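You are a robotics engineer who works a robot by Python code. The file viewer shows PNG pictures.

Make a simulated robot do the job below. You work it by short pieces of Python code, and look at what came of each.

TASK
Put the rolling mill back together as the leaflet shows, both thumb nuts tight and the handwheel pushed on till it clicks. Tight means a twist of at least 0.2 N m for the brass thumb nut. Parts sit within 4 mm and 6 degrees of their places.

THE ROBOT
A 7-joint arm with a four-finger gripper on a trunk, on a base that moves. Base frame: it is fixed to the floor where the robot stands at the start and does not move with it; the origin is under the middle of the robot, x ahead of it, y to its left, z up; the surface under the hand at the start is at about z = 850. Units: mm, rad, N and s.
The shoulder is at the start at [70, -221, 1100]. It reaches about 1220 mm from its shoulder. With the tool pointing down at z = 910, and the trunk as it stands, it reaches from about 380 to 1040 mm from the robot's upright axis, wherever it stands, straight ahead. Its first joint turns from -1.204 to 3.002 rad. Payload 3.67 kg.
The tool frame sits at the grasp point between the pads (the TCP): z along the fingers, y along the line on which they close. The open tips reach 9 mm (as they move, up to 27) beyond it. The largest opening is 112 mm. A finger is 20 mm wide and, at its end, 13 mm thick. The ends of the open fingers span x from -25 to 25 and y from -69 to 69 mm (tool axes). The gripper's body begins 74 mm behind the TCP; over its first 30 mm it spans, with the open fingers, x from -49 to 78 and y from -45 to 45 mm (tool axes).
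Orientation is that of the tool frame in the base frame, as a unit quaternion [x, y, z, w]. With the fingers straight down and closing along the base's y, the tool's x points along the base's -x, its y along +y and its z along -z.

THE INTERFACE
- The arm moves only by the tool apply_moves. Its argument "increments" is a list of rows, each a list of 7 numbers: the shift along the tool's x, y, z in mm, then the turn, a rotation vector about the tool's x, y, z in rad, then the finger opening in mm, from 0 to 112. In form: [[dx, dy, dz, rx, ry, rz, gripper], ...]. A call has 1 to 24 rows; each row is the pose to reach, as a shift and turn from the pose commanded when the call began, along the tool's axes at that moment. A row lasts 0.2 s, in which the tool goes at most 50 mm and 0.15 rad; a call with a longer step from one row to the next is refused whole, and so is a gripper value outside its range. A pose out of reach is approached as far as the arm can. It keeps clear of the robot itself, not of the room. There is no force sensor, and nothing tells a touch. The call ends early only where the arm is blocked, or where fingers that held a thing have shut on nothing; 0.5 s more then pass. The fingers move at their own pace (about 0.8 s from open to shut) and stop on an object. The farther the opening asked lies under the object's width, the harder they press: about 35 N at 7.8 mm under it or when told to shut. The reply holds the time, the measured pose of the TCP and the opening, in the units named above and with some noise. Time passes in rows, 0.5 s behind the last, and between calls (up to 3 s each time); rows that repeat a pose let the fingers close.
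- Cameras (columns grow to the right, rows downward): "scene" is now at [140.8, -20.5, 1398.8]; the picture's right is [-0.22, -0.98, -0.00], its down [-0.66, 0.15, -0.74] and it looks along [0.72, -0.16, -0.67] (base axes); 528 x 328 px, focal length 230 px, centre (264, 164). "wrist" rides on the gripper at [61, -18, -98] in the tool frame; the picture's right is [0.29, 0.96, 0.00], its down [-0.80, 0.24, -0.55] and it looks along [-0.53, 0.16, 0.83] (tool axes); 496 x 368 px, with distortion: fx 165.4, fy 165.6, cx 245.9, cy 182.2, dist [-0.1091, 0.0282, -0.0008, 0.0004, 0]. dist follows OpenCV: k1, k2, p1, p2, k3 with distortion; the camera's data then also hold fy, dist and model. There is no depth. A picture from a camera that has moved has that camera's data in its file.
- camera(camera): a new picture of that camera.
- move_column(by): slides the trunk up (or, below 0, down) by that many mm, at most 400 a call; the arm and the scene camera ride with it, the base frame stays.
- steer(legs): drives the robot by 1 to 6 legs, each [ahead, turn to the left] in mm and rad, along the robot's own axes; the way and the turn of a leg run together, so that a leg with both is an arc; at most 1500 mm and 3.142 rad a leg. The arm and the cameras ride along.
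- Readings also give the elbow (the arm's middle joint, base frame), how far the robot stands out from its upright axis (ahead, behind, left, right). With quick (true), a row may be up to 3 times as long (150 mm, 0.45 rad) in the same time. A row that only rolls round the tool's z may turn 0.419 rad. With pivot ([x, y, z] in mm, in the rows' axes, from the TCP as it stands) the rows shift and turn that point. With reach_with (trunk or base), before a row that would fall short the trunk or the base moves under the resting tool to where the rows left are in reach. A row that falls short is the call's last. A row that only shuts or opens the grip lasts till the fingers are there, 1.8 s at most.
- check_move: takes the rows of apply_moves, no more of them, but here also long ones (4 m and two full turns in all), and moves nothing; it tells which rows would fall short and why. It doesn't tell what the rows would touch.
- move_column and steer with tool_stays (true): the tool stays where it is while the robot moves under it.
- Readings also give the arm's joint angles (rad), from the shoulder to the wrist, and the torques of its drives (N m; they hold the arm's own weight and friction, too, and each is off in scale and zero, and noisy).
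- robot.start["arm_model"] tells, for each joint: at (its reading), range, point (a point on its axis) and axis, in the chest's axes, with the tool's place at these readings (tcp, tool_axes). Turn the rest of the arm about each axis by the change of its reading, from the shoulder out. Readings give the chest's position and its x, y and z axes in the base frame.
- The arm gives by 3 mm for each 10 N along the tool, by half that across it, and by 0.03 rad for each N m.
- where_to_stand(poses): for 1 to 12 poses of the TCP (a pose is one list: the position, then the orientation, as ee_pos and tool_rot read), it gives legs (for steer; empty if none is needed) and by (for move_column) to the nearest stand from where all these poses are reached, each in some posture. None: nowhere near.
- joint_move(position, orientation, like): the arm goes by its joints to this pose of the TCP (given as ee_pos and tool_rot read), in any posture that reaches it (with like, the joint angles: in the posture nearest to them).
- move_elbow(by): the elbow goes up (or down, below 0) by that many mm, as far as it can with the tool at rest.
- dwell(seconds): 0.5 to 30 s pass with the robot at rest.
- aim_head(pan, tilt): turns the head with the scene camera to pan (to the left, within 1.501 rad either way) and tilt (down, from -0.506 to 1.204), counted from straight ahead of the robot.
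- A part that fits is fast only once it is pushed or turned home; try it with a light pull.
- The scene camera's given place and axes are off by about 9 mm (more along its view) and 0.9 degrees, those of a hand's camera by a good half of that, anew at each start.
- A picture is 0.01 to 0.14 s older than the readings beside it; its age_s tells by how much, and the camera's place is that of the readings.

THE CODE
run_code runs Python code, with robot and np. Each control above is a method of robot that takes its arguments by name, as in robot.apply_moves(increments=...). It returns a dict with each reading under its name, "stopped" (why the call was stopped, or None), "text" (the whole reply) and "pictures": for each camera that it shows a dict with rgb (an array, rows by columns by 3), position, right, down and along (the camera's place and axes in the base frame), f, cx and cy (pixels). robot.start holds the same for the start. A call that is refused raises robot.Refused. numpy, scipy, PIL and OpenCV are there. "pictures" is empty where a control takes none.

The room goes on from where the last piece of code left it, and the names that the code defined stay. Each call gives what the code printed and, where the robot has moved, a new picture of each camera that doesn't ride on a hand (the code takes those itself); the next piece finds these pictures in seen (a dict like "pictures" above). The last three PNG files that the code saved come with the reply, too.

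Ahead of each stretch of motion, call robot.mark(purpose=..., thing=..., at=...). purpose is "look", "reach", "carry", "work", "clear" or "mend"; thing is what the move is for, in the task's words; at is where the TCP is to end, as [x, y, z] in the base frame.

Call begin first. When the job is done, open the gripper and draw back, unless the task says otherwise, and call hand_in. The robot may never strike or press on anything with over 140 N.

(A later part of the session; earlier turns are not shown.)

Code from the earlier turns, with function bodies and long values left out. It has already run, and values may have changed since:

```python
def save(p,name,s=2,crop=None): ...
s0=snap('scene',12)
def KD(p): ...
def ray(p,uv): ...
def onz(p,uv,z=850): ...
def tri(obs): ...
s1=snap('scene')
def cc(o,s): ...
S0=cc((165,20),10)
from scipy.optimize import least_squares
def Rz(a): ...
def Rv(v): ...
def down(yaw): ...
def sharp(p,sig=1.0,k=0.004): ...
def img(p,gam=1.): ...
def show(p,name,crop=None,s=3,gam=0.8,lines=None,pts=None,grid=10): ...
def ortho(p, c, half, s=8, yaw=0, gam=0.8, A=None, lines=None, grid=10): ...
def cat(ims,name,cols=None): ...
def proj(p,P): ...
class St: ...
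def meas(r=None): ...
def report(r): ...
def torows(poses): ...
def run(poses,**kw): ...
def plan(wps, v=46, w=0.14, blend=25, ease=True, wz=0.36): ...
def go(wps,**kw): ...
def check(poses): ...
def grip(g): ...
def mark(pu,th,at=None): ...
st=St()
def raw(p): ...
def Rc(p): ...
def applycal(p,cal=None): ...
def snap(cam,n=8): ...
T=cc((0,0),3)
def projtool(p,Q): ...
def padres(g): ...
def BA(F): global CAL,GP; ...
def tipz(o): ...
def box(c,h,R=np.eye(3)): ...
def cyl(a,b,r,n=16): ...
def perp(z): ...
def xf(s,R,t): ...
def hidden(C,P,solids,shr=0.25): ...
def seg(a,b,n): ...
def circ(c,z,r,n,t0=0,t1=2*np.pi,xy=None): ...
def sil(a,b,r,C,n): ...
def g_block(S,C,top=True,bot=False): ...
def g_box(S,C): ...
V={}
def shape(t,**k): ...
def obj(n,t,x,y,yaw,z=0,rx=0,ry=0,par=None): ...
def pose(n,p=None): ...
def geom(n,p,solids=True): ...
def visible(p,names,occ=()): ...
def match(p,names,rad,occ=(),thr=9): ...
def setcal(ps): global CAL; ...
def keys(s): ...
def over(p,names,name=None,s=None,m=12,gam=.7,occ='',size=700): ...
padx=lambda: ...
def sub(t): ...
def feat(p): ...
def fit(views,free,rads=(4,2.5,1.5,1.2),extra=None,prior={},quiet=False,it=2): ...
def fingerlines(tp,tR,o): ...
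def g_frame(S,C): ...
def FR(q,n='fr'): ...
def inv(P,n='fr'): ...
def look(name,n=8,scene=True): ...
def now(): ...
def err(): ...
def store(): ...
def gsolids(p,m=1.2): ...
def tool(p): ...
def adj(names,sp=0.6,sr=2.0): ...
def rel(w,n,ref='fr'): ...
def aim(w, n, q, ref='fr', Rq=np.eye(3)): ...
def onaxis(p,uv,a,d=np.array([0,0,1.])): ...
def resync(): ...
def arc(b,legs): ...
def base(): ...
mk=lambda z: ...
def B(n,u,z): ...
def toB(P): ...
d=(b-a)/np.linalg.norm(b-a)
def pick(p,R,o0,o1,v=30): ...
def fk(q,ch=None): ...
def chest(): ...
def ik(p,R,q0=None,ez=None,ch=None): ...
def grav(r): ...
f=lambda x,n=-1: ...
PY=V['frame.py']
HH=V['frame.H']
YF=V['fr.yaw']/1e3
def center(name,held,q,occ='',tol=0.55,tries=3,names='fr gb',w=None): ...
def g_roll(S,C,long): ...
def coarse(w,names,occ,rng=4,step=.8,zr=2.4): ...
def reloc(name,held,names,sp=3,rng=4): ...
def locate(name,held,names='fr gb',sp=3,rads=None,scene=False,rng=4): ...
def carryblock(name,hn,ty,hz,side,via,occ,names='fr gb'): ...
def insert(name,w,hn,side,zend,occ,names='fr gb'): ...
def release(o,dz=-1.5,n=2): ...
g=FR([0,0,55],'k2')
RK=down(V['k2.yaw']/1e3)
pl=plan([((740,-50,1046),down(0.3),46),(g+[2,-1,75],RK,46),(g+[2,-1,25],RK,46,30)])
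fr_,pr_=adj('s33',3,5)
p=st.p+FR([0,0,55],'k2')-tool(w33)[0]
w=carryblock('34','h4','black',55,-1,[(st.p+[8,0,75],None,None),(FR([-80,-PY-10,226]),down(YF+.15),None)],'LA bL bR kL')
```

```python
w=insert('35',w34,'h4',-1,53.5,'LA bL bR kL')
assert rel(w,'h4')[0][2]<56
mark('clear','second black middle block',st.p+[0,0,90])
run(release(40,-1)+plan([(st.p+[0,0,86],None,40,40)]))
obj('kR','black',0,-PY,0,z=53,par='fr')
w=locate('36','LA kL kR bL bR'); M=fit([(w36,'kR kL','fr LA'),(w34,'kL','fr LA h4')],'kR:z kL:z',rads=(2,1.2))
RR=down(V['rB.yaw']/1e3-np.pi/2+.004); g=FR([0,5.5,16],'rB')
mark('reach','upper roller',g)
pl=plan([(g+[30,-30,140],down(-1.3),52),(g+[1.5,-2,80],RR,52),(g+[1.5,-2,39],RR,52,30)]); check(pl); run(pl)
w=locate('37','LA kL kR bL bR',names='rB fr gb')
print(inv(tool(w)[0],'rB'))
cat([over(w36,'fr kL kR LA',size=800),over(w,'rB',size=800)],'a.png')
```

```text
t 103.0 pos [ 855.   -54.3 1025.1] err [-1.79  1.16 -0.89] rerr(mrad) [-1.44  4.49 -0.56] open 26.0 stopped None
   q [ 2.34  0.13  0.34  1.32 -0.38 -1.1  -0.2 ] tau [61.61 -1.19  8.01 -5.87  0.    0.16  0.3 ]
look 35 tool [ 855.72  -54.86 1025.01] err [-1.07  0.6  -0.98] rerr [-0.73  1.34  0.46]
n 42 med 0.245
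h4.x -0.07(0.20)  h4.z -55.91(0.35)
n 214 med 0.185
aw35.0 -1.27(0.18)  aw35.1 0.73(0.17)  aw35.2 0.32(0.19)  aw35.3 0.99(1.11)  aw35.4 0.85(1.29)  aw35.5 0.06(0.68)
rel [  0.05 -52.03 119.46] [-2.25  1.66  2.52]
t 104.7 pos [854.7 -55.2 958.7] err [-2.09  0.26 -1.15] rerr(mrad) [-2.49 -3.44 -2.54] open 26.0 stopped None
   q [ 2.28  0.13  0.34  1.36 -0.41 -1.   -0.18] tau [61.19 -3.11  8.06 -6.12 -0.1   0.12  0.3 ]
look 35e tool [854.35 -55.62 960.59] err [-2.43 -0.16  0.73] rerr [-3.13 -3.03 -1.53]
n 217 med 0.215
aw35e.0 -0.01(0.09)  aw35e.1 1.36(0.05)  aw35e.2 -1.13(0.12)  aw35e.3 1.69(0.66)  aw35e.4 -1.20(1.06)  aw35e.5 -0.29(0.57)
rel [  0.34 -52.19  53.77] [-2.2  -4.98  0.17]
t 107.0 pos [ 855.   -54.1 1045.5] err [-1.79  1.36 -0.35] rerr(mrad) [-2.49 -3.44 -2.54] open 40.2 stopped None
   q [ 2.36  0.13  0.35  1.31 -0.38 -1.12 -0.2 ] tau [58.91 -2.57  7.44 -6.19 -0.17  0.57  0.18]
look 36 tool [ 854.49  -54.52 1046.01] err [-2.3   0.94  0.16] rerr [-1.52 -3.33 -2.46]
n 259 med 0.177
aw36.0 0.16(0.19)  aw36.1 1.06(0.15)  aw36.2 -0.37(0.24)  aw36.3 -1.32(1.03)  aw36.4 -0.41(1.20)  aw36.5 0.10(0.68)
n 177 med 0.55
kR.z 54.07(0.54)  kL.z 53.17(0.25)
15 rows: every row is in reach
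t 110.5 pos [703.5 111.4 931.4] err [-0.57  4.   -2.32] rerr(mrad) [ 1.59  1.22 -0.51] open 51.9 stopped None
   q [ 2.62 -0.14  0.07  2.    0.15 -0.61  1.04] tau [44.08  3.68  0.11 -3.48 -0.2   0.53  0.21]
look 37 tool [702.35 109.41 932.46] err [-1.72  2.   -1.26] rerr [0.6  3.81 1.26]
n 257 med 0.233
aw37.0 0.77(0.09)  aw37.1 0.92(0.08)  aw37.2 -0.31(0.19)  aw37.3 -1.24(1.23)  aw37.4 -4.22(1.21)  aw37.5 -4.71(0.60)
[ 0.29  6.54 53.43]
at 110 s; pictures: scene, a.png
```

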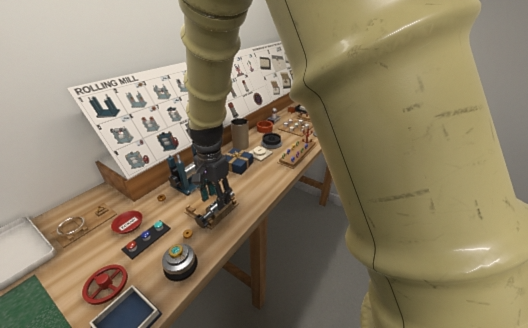

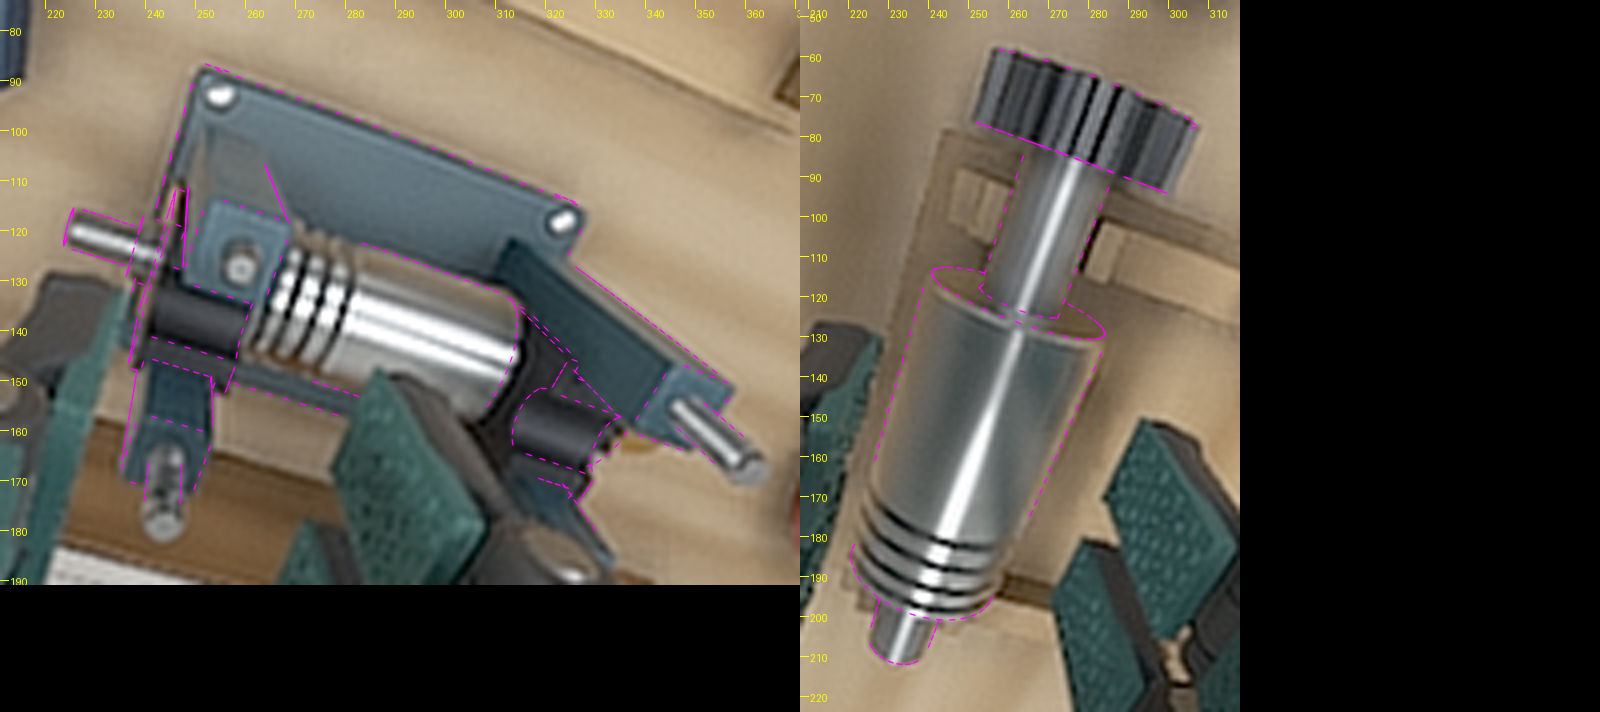

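```python
p=st.p+FR([0,6,16],'rB')-tool(w37)[0]
pick(p,st.R,52,28,v=22)
assert 37<st.r['opening']<44
obj('hB','rolB',6,0,np.pi/2,z=-16,par='tool')
w=look('38g',scene=False); M=fit([(w,'hB')],'hB:x,z',rads=(3,2,1.2))
y=V['hB.x']; FF=np.array([2.0,-1.7,1.5])
mark('carry','upper roller',FR([0,y,111]))
go([(st.p+[0,0,50],None,None,25),(st.p+[35,-20,155],None,None,40),(FR([0,y,205])+FF,down(YF-np.pi/2+.003),None,35),(FR([0,y,141])+FF,None,None,20)])
w=look('38',scene=False); M=fit([(w,'hB','fr')],'hB:x,z,rx',rads=(2,1.2))
w=reloc('38','hB LA','fr kL gb')
over(w,'hB fr kL','a.png',size=1200)
```

```text
t 112.0 pos [702.2 108.5 895.1] err [-1.45  1.54 -1.18] rerr(mrad) [ 2.8  -0.37 -0.51] open 41.3 stopped None
   q [ 2.56 -0.14  0.07  2.    0.15 -0.55  1.04] tau [44.8   3.65  0.45 -3.93 -0.06  0.44  0.3 ]
look 38g tool [701.45 108.68 894.91] err [-2.19  1.72 -1.38] rerr [ 1.41  2.48 -0.7 ]
n 127 med 0.343
hB.x 4.99(0.05)  hB.z -16.00(0.14)
t 116.0 pos [868.7   1.2 990.6] err [-2.52  2.08 -1.86] rerr(mrad) [ 1.59  1.22 -0.51] open 41.3 stopped None
   q [ 2.4  -0.18  0.03  1.42  0.14 -0.97  1.1 ] tau [ 67.4    5.08   0.04 -10.39   0.     0.39   0.29]
look 38 tool [868.03  -0.15 992.43] err [-3.2   0.73 -0.04] rerr [1.04 3.92 1.06]
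n 136 med 0.332
hB.x 5.00(0.04)  hB.z -16.09(0.12)  hB.rx 1.01(2.14)
n 132 med 0.236
aw38.0 1.31(0.08)  aw38.1 1.58(0.08)  aw38.2 -1.78(0.23)  aw38.3 0.25(1.13)  aw38.4 -1.97(1.18)  aw38.5 -1.20(0.92)
rel [ -0.08   0.61 124.59] [1.75 2.22 2.87]
at 116 s; pictures: scene, a.png
```

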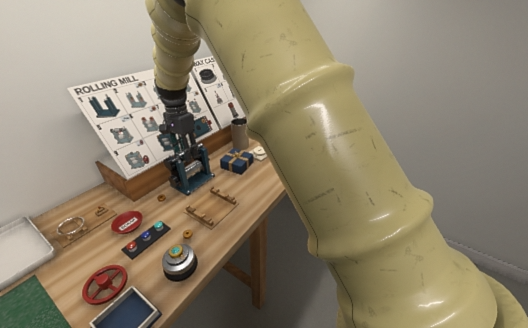

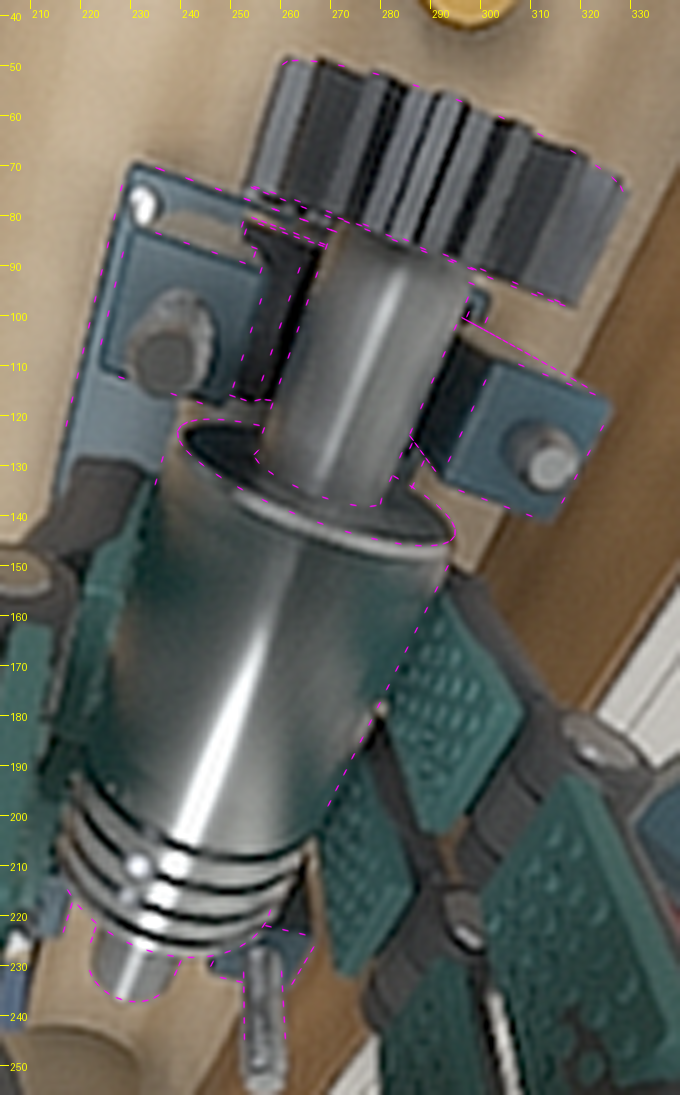

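```python
R0=pose('fr')[1]
go([(st.p+R0@[0,-.5,-4],None,None,10),(st.p+R0@[-.1,-.5,-29.3],None,None,10)])
w=look('39',scene=False); M=fit([(w,'hB','fr')],'hB:x,z,rx',rads=(2,1.2))
w=reloc('39','hB LA','fr kL gb')
over(w,'hB fr kL','a.png',size=1000)
```

```text
t 117.2 pos [868.5  -0.8 964.1] err [-2.5   0.53  0.94] rerr(mrad) [ 1.59  1.22 -0.51] open 41.3 stopped None
   q [ 2.37 -0.18  0.02  1.43  0.14 -0.94  1.1 ] tau [66.71  5.55 -0.12 -9.96 -0.23  0.48  0.3 ]
look 39 tool [869.33  -1.55 964.12] err [-1.66 -0.21  0.96] rerr [ 1.11  2.76 -0.62]
n 128 med 0.335
hB.x 5.07(0.05)  hB.z -16.13(0.12)  hB.rx 2.20(2.29)
n 166 med 0.309
aw39.0 0.23(0.05)  aw39.1 1.42(0.05)  aw39.2 -1.11(0.15)  aw39.3 0.09(1.00)  aw39.4 -0.59(1.10)  aw39.5 0.74(0.81)
rel [ 0.55 -0.89 96.93] [2.79 2.41 3.12]
at 117 s; pictures: scene, a.png
```

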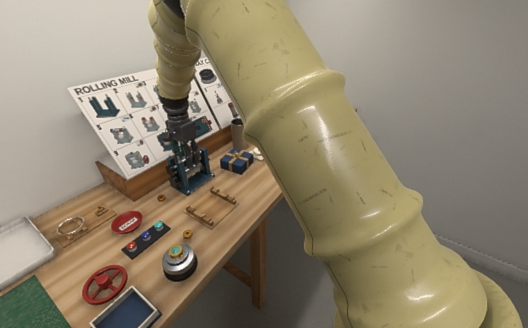

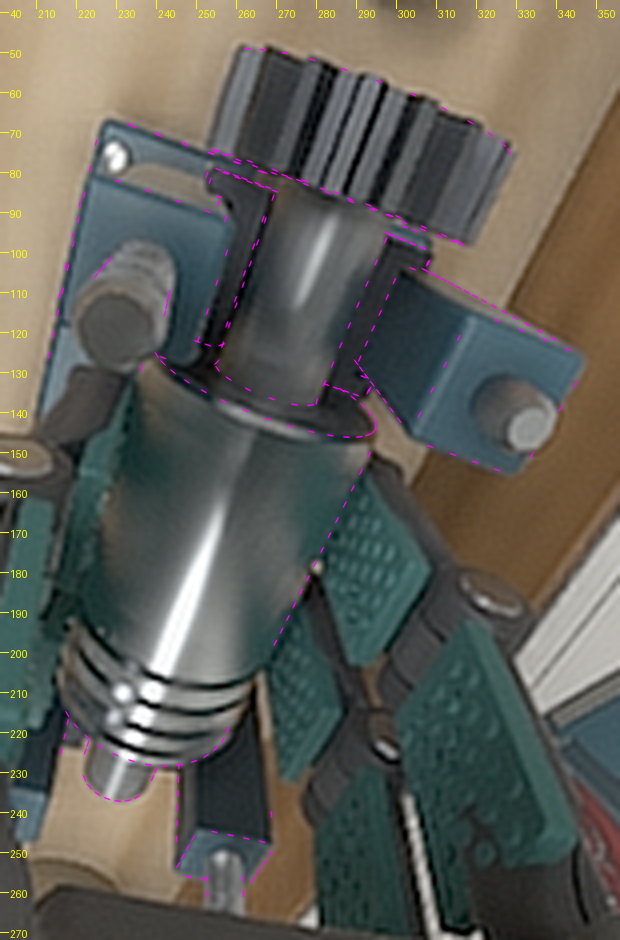

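```python
mark('clear','upper roller',(837,119,1062))
p=st.p+R0@[-.3,.6,-1.7]
run([(p,st.R,28),(p,st.R,52),(p,st.R,52)]+plan([(p+[0,0,90],None,52,40)]))
obj('UB','rolB',0,0,0,z=95,par='fr')
w=locate('40','LA UB kL kR','fr gb',scene=True)
M=fit([(w40,'UB','fr kL kR')],'UB:x,y,z,rx',rads=(2,1.5,1.2))
I=over(w40,'UB fr',size=800,occ='kL kR')
print([ (l[2]['clock'],l[2]['chest axes'][2]) for l in st.log[-22:] if abs(l[2]['chest axes'][2][0])+abs(l[2]['chest axes'][2][1])>.002])
g=FR([0,0,45],'rd2'); yw=V['rd2.yaw']/1e3+.01
mark('reach','red top block',g)
go([((837,119,1062),down(yw-.9),46)])
r=robot.steer(legs=[[0,0.9]]); st.r=r; resync(); report(r); print(r['robot x, y, heading'])
pl=plan([(g+[-10,-5,85],down(yw),46),(g+[0,0,26],down(yw),46,25)]); check(pl); run(pl)
w=look('41',scene=False)
cat([I,over(w,'rd2',size=800,m=25)],'a.png')
```

```text
t 120.1 pos [ 869.7    0.8 1050.1] err [-1.16  1.47 -1.36] rerr(mrad) [ 1.59  1.22 -0.51] open 52.1 stopped None
   q [ 2.45 -0.18  0.02  1.39  0.14 -1.07  1.1 ] tau [54.52  3.94 -0.74 -6.4   0.04  0.45  0.42]
look 40 tool [ 869.37    0.77 1049.48] err [-1.49  1.45 -1.99] rerr [0.27 3.82 0.05]
n 193 med 0.19
aw40.0 0.71(0.15)  aw40.1 1.12(0.20)  aw40.2 -0.02(0.31)  aw40.3 -0.43(1.42)  aw40.4 -2.15(1.14)  aw40.5 0.36(0.89)
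n 151 med 0.293
UB.x 0.27(0.10)  UB.y -0.36(0.09)  UB.z 95.52(0.34)  UB.rx 9.49(5.67)
[]
t 121.4 pos [ 835.4  121.1 1059.9] err [-1.6  2.1 -2.1] rerr(mrad) [0.   0.   0.27] open 46.1 stopped None
   q [ 2.64 -0.16  0.2   1.67  0.05 -0.95  0.85] tau [46.86  7.55  1.25 -6.61  0.03  0.42  0.15]
t 124.2 pos [1090.4  718.4 1061.8] err [-0.97  1.18 -0.03] rerr(mrad) [-1.32 -2.45 -0.73] open 46.1 stopped None
   q [ 2.64 -0.16  0.2   1.67  0.05 -0.95  0.85] tau [45.98  7.87  1.93 -6.22 -0.01  0.5   0.29]
[342.6, 686.1, 0.097]
8 rows: every row is in reach
t 126.1 pos [1183.2  783.6  920.4] err [-2.04  1.52 -0.56] rerr(mrad) [0.   0.   3.77] open 46.1 stopped None
   q [ 2.31 -0.21  0.21  1.39 -0.02 -0.89  0.93] tau [58.32  6.13  1.25 -5.39 -0.09  0.37  0.19]
look 41 tool [1183.73  783.48  919.88] err [-1.51  1.4  -1.08] rerr [ 2.06 -0.22  3.95]
at 126 s; pictures: scene, a.png
```

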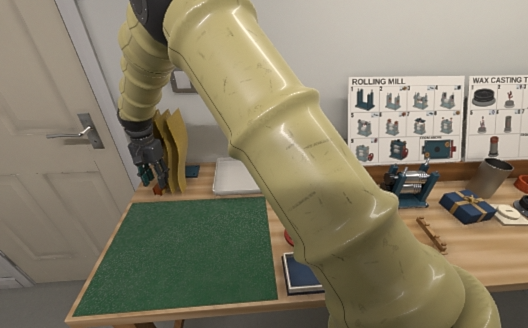

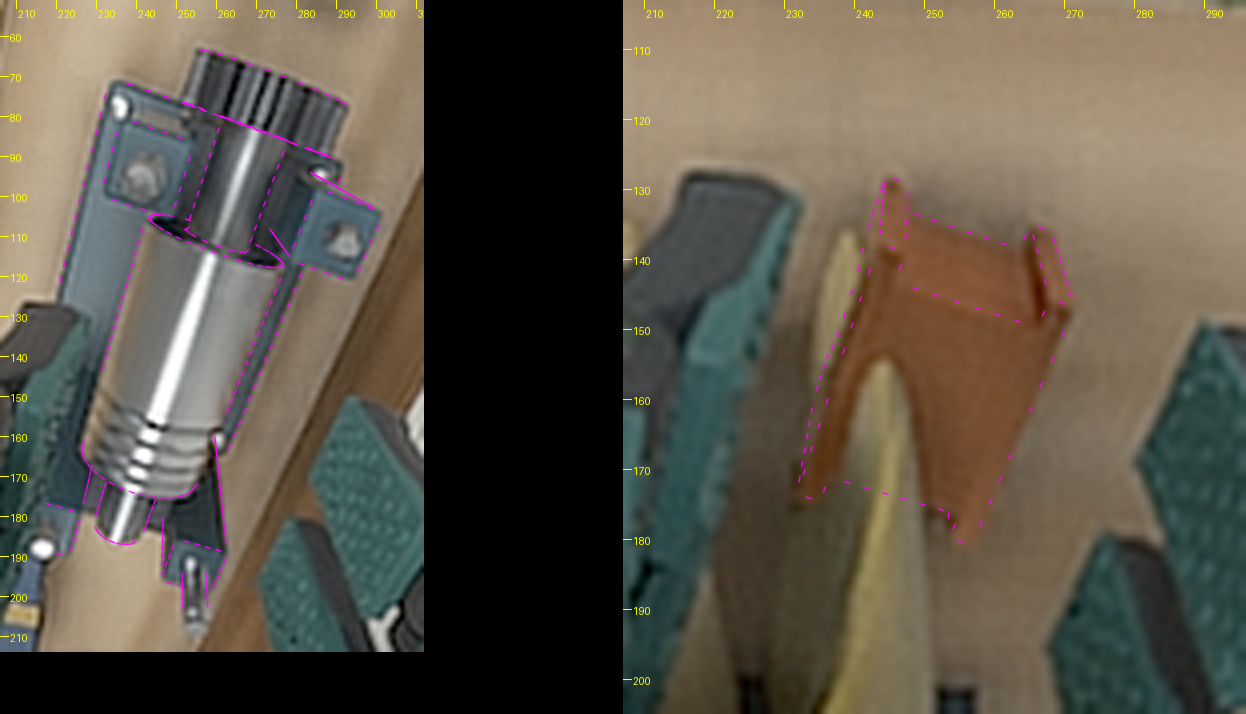

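```python
M=fit([(w41,'rd2')],'rd2',rads=(2,1.2)); print(inv(tool(w41)[0],'rd2'))
p=st.p+FR([0,0,48],'rd2')-tool(w41)[0]; yw=V['rd2.yaw']/1e3
pick(p,down(yw-.003),46,15); assert 23<st.r['opening']<29
obj('h5','red',0,0,0,z=-48,par='tool')
mark('carry','red top block',FR([0,PY,145]))
b=base(); bc=np.array([b[0],b[1],0]); tgt=FR([-85,PY+30,222]); pre=bc+Rz(.9)@(tgt-bc)
go([(st.p+[-5,0,60],None,None,35),(pre,down(YF+.9),None)])
r=robot.steer(legs=[[0,-0.9]]); st.r=r; resync(); report(r); print(r['robot x, y, heading'])
w=look('42',scene=False); M=fit([(w,'h5')],'h5:x,z',rads=(3,2,1.2)); w=reloc('42','h5 LA UB kL kR','fr gb',rng=5)
p,R=aim(w,'h5',[0,PY,HH+6])
go([(p+[0,0,38],R,None,40),(p,R,None,18)])
w=locate('43','h5 LA UB kL kR')
over(w,'h5 fr UB','a.png',size=1200,occ='LA kL kR')
```

```text
n 80 med 0.233
rd2.x 1185.71(0.16)  rd2.y 782.22(0.11)  rd2.yaw -517.29(7.49)
[-2.35  0.11 69.92]
t 127.3 pos [1186.4  782.1  897.6] err [-0.82  1.28 -1.44] rerr(mrad) [ 1.93 -0.51 -1.68] open 26.1 stopped None
   q [ 2.28 -0.22  0.21  1.39 -0.02 -0.87  0.93] tau [58.71  6.78  1.58 -5.68 -0.04  0.44  0.06]
t 130.3 pos [1090.2  686.  1069.7] err [-2.01  1.03 -2.26] rerr(mrad) [-1.87  5.7  -5.4 ] open 26.1 stopped None
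   q [ 2.58  0.13  0.44  1.69 -0.39 -1.01 -0.01] tau [50.37  0.62  7.95 -6.19 -0.24  0.54  0.25]
t 133.1 pos [ 815.3  104.6 1068.4] err [ 0.48  0.12 -1.72] rerr(mrad) [-4.44  1.78 -2.11] open 26.1 stopped None
   q [ 2.58  0.12  0.43  1.7  -0.39 -1.   -0.  ] tau [48.55  0.19  7.51 -6.37 -0.23  0.42  0.34]
[343.9, 683.9, -0.794]
look 42 tool [ 814.82  104.48 1070.12] err [0. 0. 0.] rerr [ 0.  0. -0.]
n 38 med 0.219
h5.x 0.05(0.17)  h5.z -48.36(0.36)
n 191 med 0.178
aw42.0 -0.75(0.45)  aw42.1 -0.50(0.28)  aw42.2 -0.59(0.44)  aw42.3 2.19(1.26)  aw42.4 -2.67(1.67)  aw42.5 -0.42(1.25)
rel [-80.22  89.97 171.2 ] [-0.64 -1.67 11.32]
t 135.1 pos [ 882.8   47.3 1031. ] err [ 0.32 -0.11 -0.62] rerr(mrad) [-1.8  -2.16  3.01] open 26.1 stopped None
   q [ 2.41  0.07  0.42  1.46 -0.38 -1.04 -0.05] tau [58.13  1.88  7.81 -7.26 -0.09  0.41  0.41]
look 43 tool [ 882.35   46.75 1032.53] err [-0.13 -0.66  0.91] rerr [-0.33 -1.65  3.44]
n 221 med 0.191
aw43.0 -0.74(0.15)  aw43.1 0.24(0.11)  aw43.2 -1.48(0.26)  aw43.3 2.11(0.93)  aw43.4 0.30(1.07)  aw43.5 0.29(0.81)
rel [ -0.2   52.75 132.73] [-0.73  1.18  4.15]
at 135 s; pictures: scene, a.png
```

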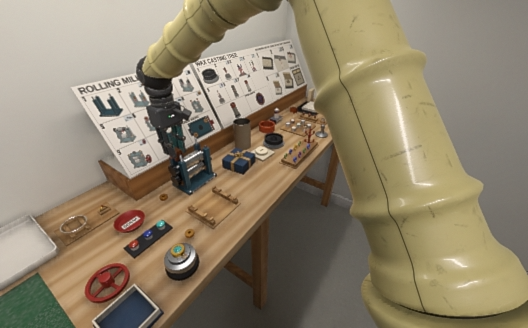

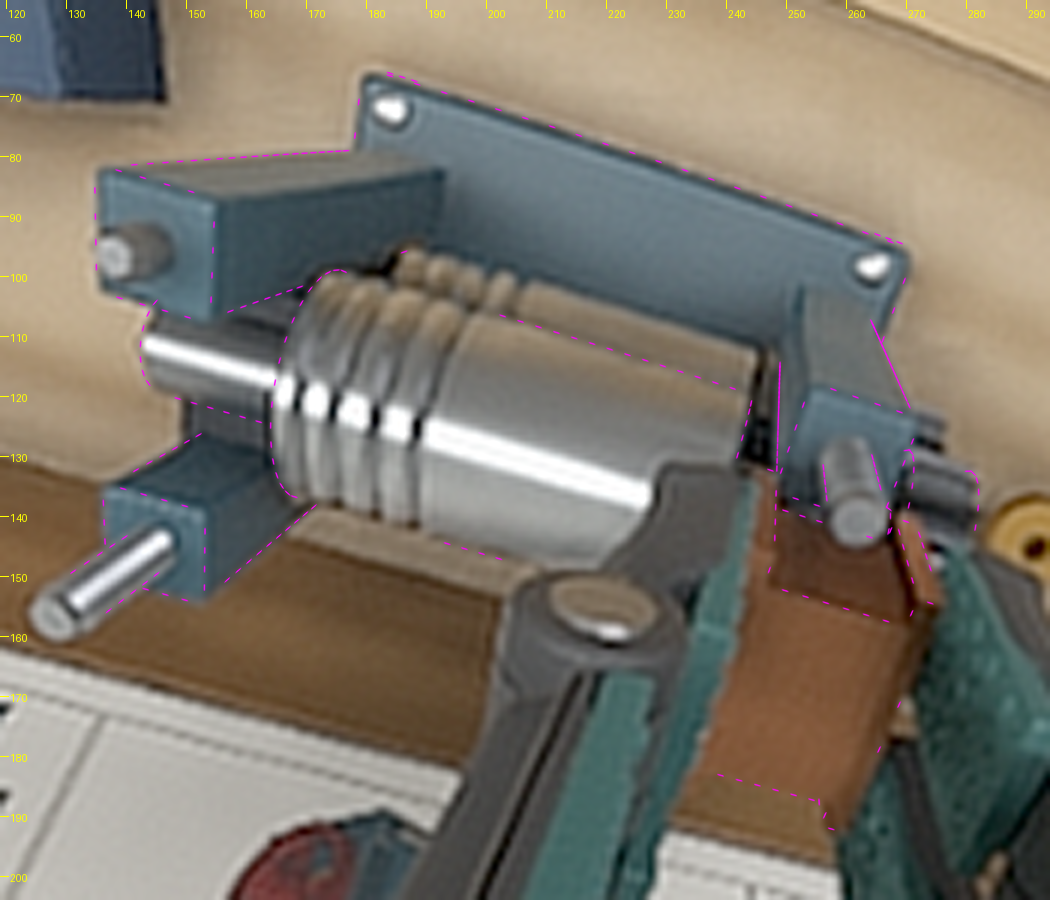

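```python
w=insert('44',w43,'h5',1,97.5,'LA UB kL kR')
assert rel(w,'h5')[0][2]<100.5
mark('clear','red top block',st.p+[0,0,55])
run(release(40,0)+plan([(st.p+[0,0,55],None,40,40)]))
obj('rL','red',0,PY,0,z=95,par='fr')
w=locate('45','LA UB kL kR rL',scene=True); M=fit([(w45,'rL','fr UB')],'rL:z',rads=(2,1.2))
X,e=tri([(s0,(430.5,149.5)),(w4,T(190,875)),(w5,T(45,922))]); print(X,toB(X),e)
cat([over(w45,'rL fr',occ='UB LA kL kR',size=750),show(s0,None,(415,135,450,165),20),show(w4,None,(40,270,90,310),14),show(w5,None,(0,285,50,325),14)],'a.png',2); store()
```

```text
t 136.4 pos [ 882.4   47.6 1019.1] err [-0.28  0.25  0.51] rerr(mrad) [-1.8  -2.16  3.01] open 26.1 stopped None
   q [ 2.4   0.07  0.41  1.47 -0.39 -1.02 -0.05] tau [57.46 -0.64  8.01 -6.98 -0.23  0.51  0.38]
look 44 tool [ 881.16   46.32 1019.94] err [-1.51 -1.03  1.35] rerr [-1.79 -1.76  3.57]
n 32 med 0.245
h5.x -0.62(0.22)  h5.z -46.82(0.53)
n 219 med 0.201
aw44.0 0.40(0.14)  aw44.1 0.53(0.10)  aw44.2 -1.15(0.24)  aw44.3 3.02(0.93)  aw44.4 -0.76(1.05)  aw44.5 -0.07(0.80)
rel [ -0.82  52.59 122.  ] [-0.95 -0.1   3.91]
t 137.6 pos [882.4  47.7 996.8] err [-0.28  0.35  1.18] rerr(mrad) [-1.8  -2.16  3.01] open 26.1 stopped None
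   q [ 2.38  0.07  0.41  1.48 -0.41 -0.99 -0.04] tau [58.35  1.33  8.09 -6.77 -0.14  0.36  0.25]
look 44e tool [882.89  48.29 997.66] err [0.22 0.94 2.03] rerr [-1.43 -2.08  4.19]
n 222 med 0.201
aw44e.0 -1.23(0.11)  aw44e.1 -1.21(0.08)  aw44e.2 -1.93(0.19)  aw44e.3 1.59(1.00)  aw44e.4 -0.52(0.94)  aw44e.5 -0.36(0.71)
rel [-0.77 52.8  97.4 ] [-1.96 -0.45  4.25]
t 139.4 pos [ 883.1   46.4 1051.9] err [ 0.42 -0.95  1.28] rerr(mrad) [-1.8  -2.16  3.01] open 40.1 stopped None
   q [ 2.43  0.08  0.43  1.45 -0.38 -1.08 -0.06] tau [55.6   0.39  7.53 -5.86 -0.07  0.34  0.23]
look 45 tool [ 883.19   47.31 1051.76] err [ 0.52 -0.04  1.14] rerr [ 0.05 -2.13  5.27]
n 241 med 0.185
aw45.0 -1.30(0.18)  aw45.1 -0.56(0.12)  aw45.2 -0.64(0.26)  aw45.3 1.47(0.95)  aw45.4 -0.97(1.12)  aw45.5 -1.33(0.83)
n 72 med 0.299
rL.z 96.32(0.38)
[ 672.24 -782.23  863.01] [ 862.23 -565.98  863.01] [1.5639830373202055, 2.2409227257283355, 3.4690371077395676]
at 139 s; pictures: scene, a.png
```

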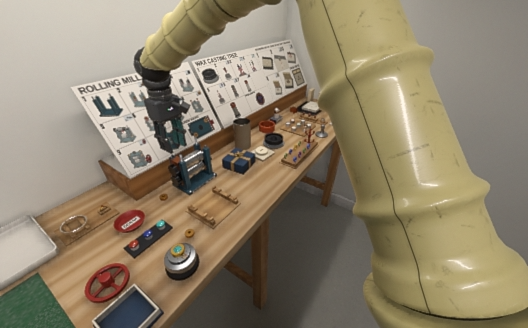

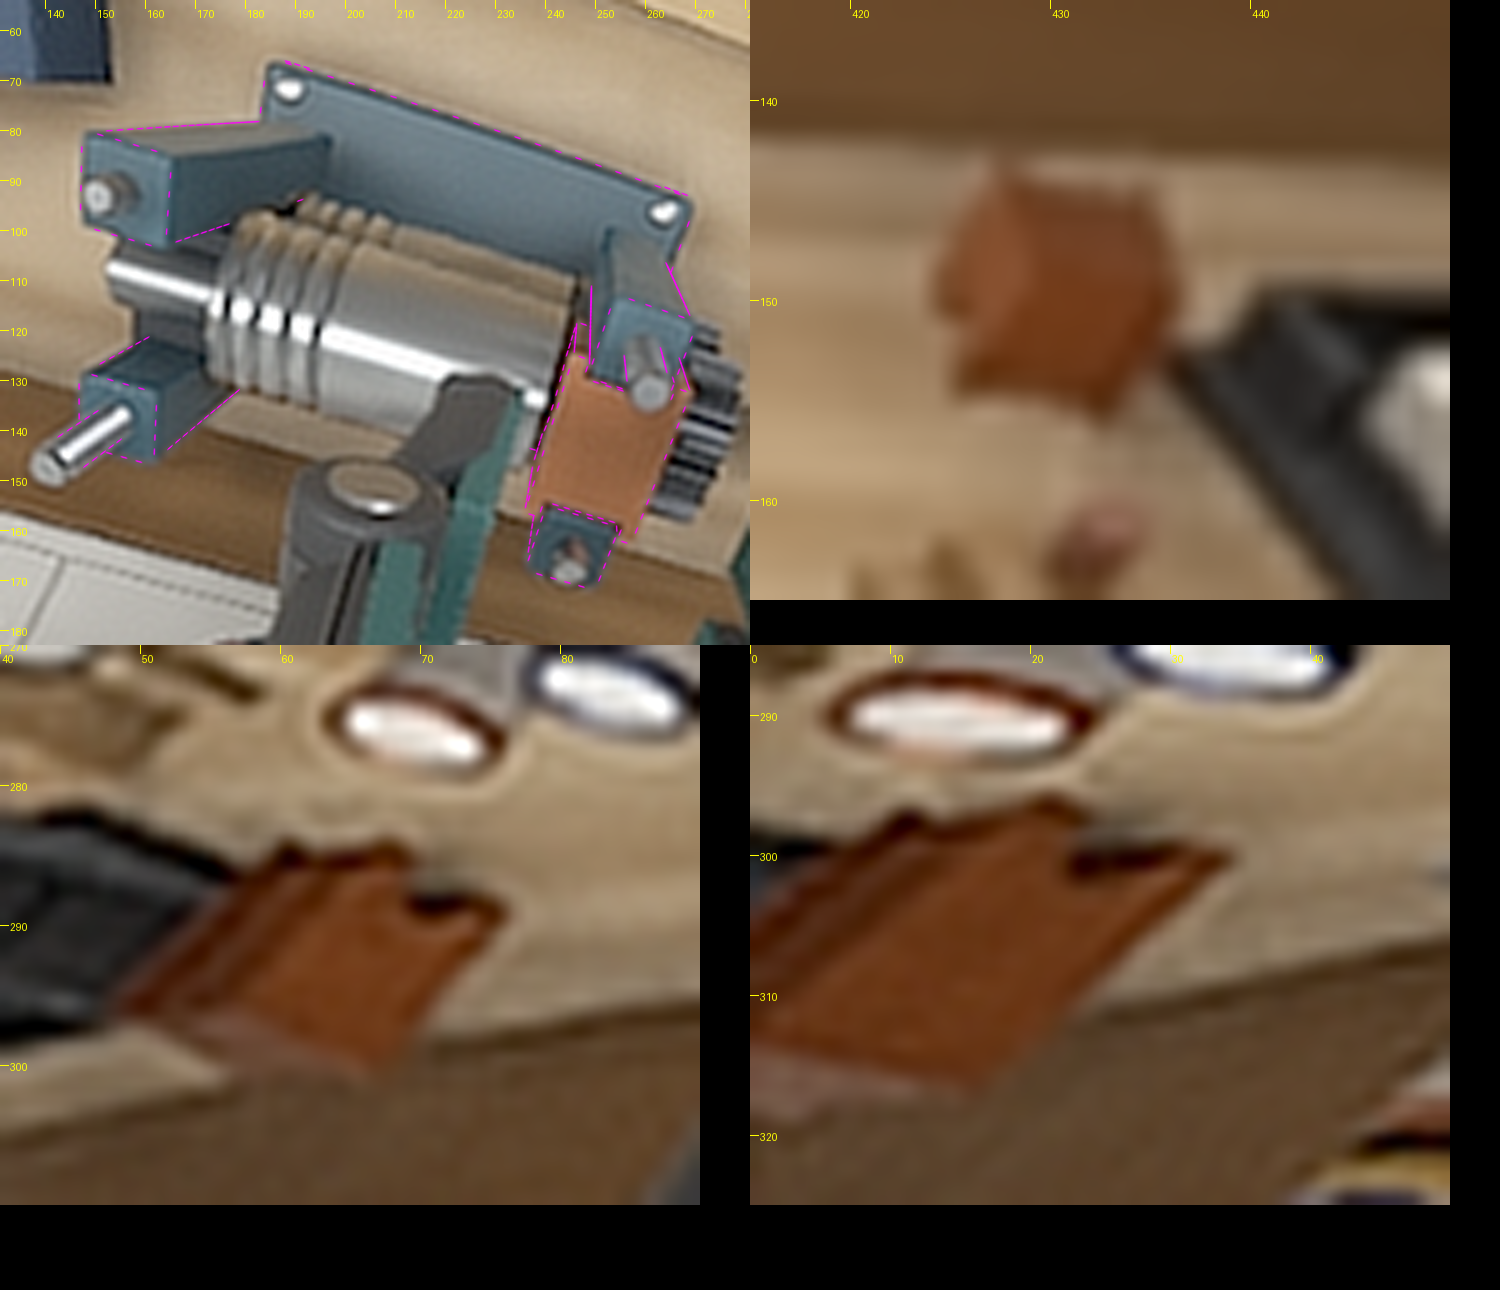

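```python
a,b,c=onz(w4,(68.7,283.7)),onz(w4,(76.7,288.8)),onz(w4,(60,283.7)); print(a,b,c,np.linalg.norm(a-b),np.linalg.norm(a-c))
obj('rd1','red',*((b+c)/2)[:2],np.arctan2(*(b-a)[1::-1]))
M=fit([(w4,'rd1'),(w5,'rd1'),(s0,'rd1')],'rd1',rads=(3,2,1.2)); print(toB(pose('rd1')[0]))
cat([over(p,'rd1',size=500) for p in (w4,w5,s0)],'a.png')
print('board foot',[toB(onz(s0,uv)) for uv in [(415,141.5),(450,143.4),(300,135.7)]])
print('board',[toB(tri(v)[0]) for v in ([(s0,S0(48,66)),(s1,(350+355/8,65+52/8)),(s12,(366,78.2))],[(s0,S0(82,922)),(s1,(350+53/8,65+660/8)),(s12,(362.2,169.3))])])
show(s45,'b.png')
```

```text
[ 663.11 -755.57  850.  ] [ 692.16 -774.44  850.  ] [ 647.88 -778.46  850.  ] 34.64465457539193 27.499123508960263
n 225 med 0.278
rd1.x 670.55(0.25)  rd1.y -777.28(0.47)  rd1.yaw -535.25(20.85)
[ 859.25 -561.7   849.96]
board foot [array([ 925.1 , -540.36,  850.  ]), array([ 923.  , -674.95,  850.  ]), array([929.08, -82.22, 850.  ])]
board [array([1063.51,  418.92, 1203.38]), array([913.4 , 417.65, 941.89])]
at 139 s; pictures: a.png, b.png
```

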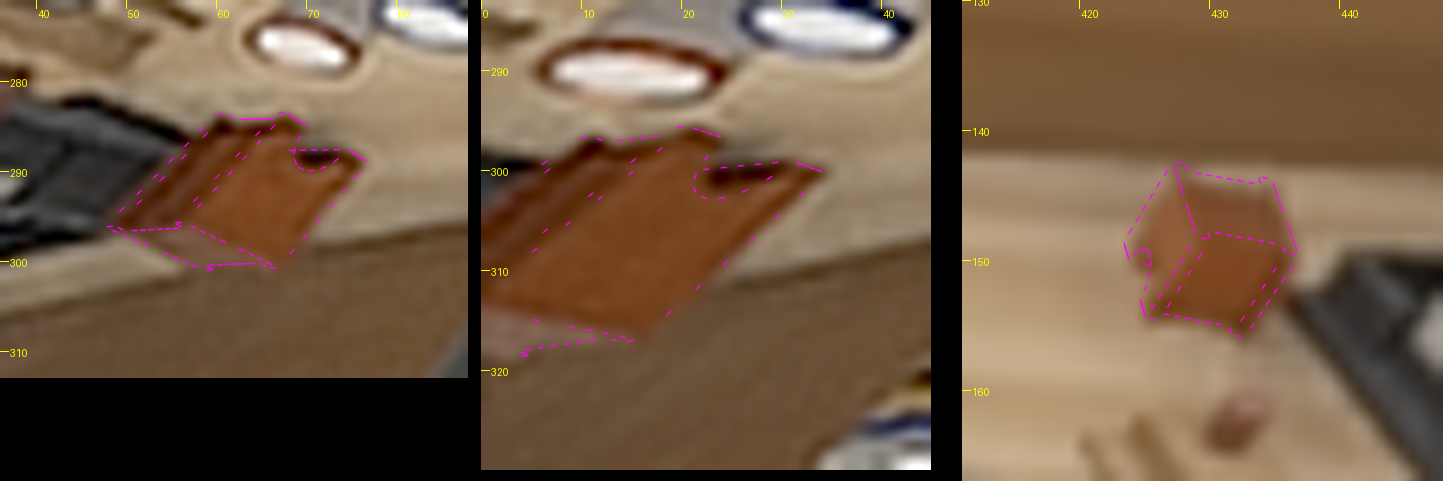

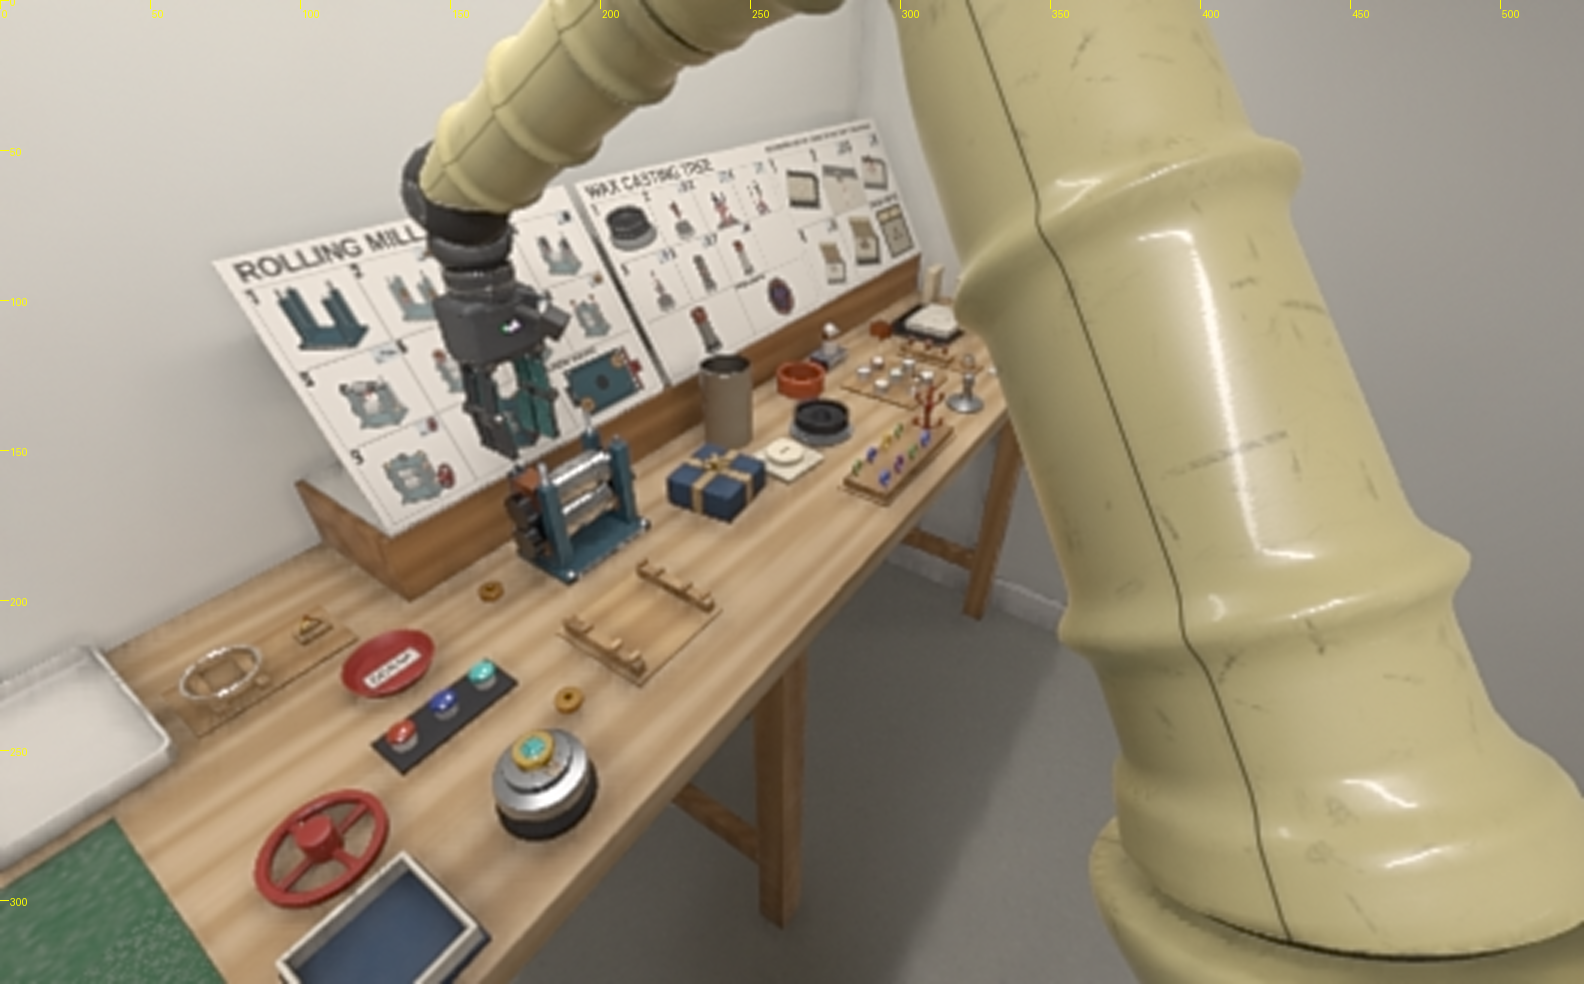

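```python
def drive(tgt,t0,a1=80.,a3=80.):
    b=base(); tgt=np.array(tgt,float)
    mk=lambda z:[[a1,float(z[0])],[float(z[1]),0.],[a3,float(tgt[2]-b[2]-z[0])]]
    z=least_squares(lambda z:(arc(b,mk(z))-tgt)[:2],[t0,500]).x; L=mk(z); print(L,[toB([*arc(b,L[:k])[:2],0])[0] for k in (1,2,3)])
    r=robot.steer(legs=L); st.r=r; resync(); report(r); print(r['robot x, y, heading']); assert not r['stopped']
g=FR([0,0,48],'rd1'); yw=V['rd1.yaw']/1e3
mark('reach','second red top block',g)
go([(st.p+[-25,10,45],down(-.38),46)])
drive([*B(140,105,0)[:2],-0.95],-1.1)
w=look('46',scene=True); d=coarse(w,'rd1','',8,1,0); V['rd1.x']-=d[0];V['rd1.y']-=d[1]
M=fit([(w,'rd1')],'rd1',rads=(2,1.2))
show(w,'a.png'); over(w,'rd1','b.png')
```

```text
t 140.8 pos [ 859.1   56.6 1097.2] err [ 1.42 -0.75  1.58] rerr(mrad) [-3.1  -5.51 -0.28] open 46.1 stopped None
   q [ 2.52  0.09  0.41  1.49 -0.34 -1.1   0.03] tau [51.46  0.94  6.27 -6.68 -0.17  0.39  0.31]
[[80.0, -1.1835873245991138], [513.1274777107466, 0.0], [80.0, 1.0264807513965177]] [np.float64(175.3983173744222), np.float64(111.07584399619934), np.float64(140.00000000000017)]
t 149.6 pos [ 579.4 -628.9 1095.3] err [ 0.67 -0.24 -1.7 ] rerr(mrad) [ 0.01 -0.51 -0.42] open 46.1 stopped None
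   q [ 2.51  0.09  0.41  1.49 -0.35 -1.11  0.04] tau [51.82  1.44  7.09 -6.47  0.06  0.32  0.22]
[161.6, 68.6, -0.95]
look 46 tool [ 578.73 -628.66 1097.  ] err [ 0.  0. -0.] rerr [ 0. -0.  0.]
Traceback (most recent call last):
  File "code59", line 10, in <module>
    w=look('46',scene=True); d=coarse(w,'rd1','',8,1,0); V['rd1.x']-=d[0];V['rd1.y']-=d[1]
                               ~~~~~~^^^^^^^^^^^^^^^^^^
  File "code45", line 7, in coarse
    G=cv2.remap(gx,uv[...,0],uv[...,1],1)*-t[None,:,1:2]+cv2.remap(gy,uv[...,0],uv[...,1],1)*t[None,:,0:1]
      ~~~~~~~~~^^^^^^^^^^^^^^^^^^^^^^^^^^
cv2.error: OpenCV(4.12.0) /io/opencv/modules/imgproc/src/imgwarp.cpp:1703: error: (-215:Assertion failed) !_map1.empty() in function 'remap'
at 150 s; pictures: scene
```

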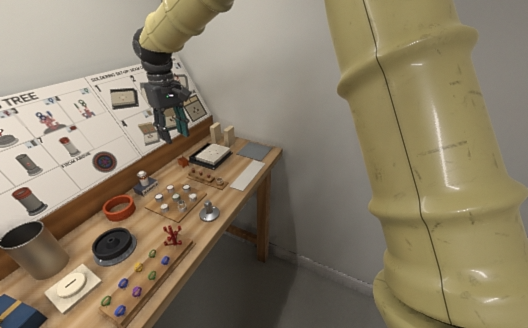

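```python
I=over(s46,'rd1',m=20)
pl=plan([(g+[-8,3,110],down(yw),46),(g+[-1,0,34],down(yw),46,25)]); check(pl); run(pl)
w=look('47',scene=False); d=coarse(w,'rd1','',8,1,0); V['rd1.x']-=d[0];V['rd1.y']-=d[1]
M=fit([(w,'rd1')],'rd1',rads=(2,1.2)); print(inv(tool(w)[0],'rd1'))
show(w,'a.png'); cat([I,over(w,'rd1')],'b.png')
```

```text
10 rows: every row is in reach
t 152.1 pos [ 669.1 -779.2  930.7] err [-0.45 -1.92 -1.26] rerr(mrad) [ 0.    0.   -3.22] open 46.1 stopped None
   q [ 2.05  0.01  0.38  0.93 -0.37 -1.17 -0.09] tau [68.94 -1.55  6.45 -5.68 -0.15  0.58  0.38]
look 47 tool [ 669.03 -779.72  930.31] err [-0.52 -2.44 -1.66] rerr [ 0.14 -1.75 -0.96]
n 79 med 0.191
rd1.x 668.10(0.15)  rd1.y -778.76(0.10)  rd1.yaw -546.79(7.28)
[ 1.3  -0.33 80.34]
at 152 s; pictures: scene, a.png, b.png
```

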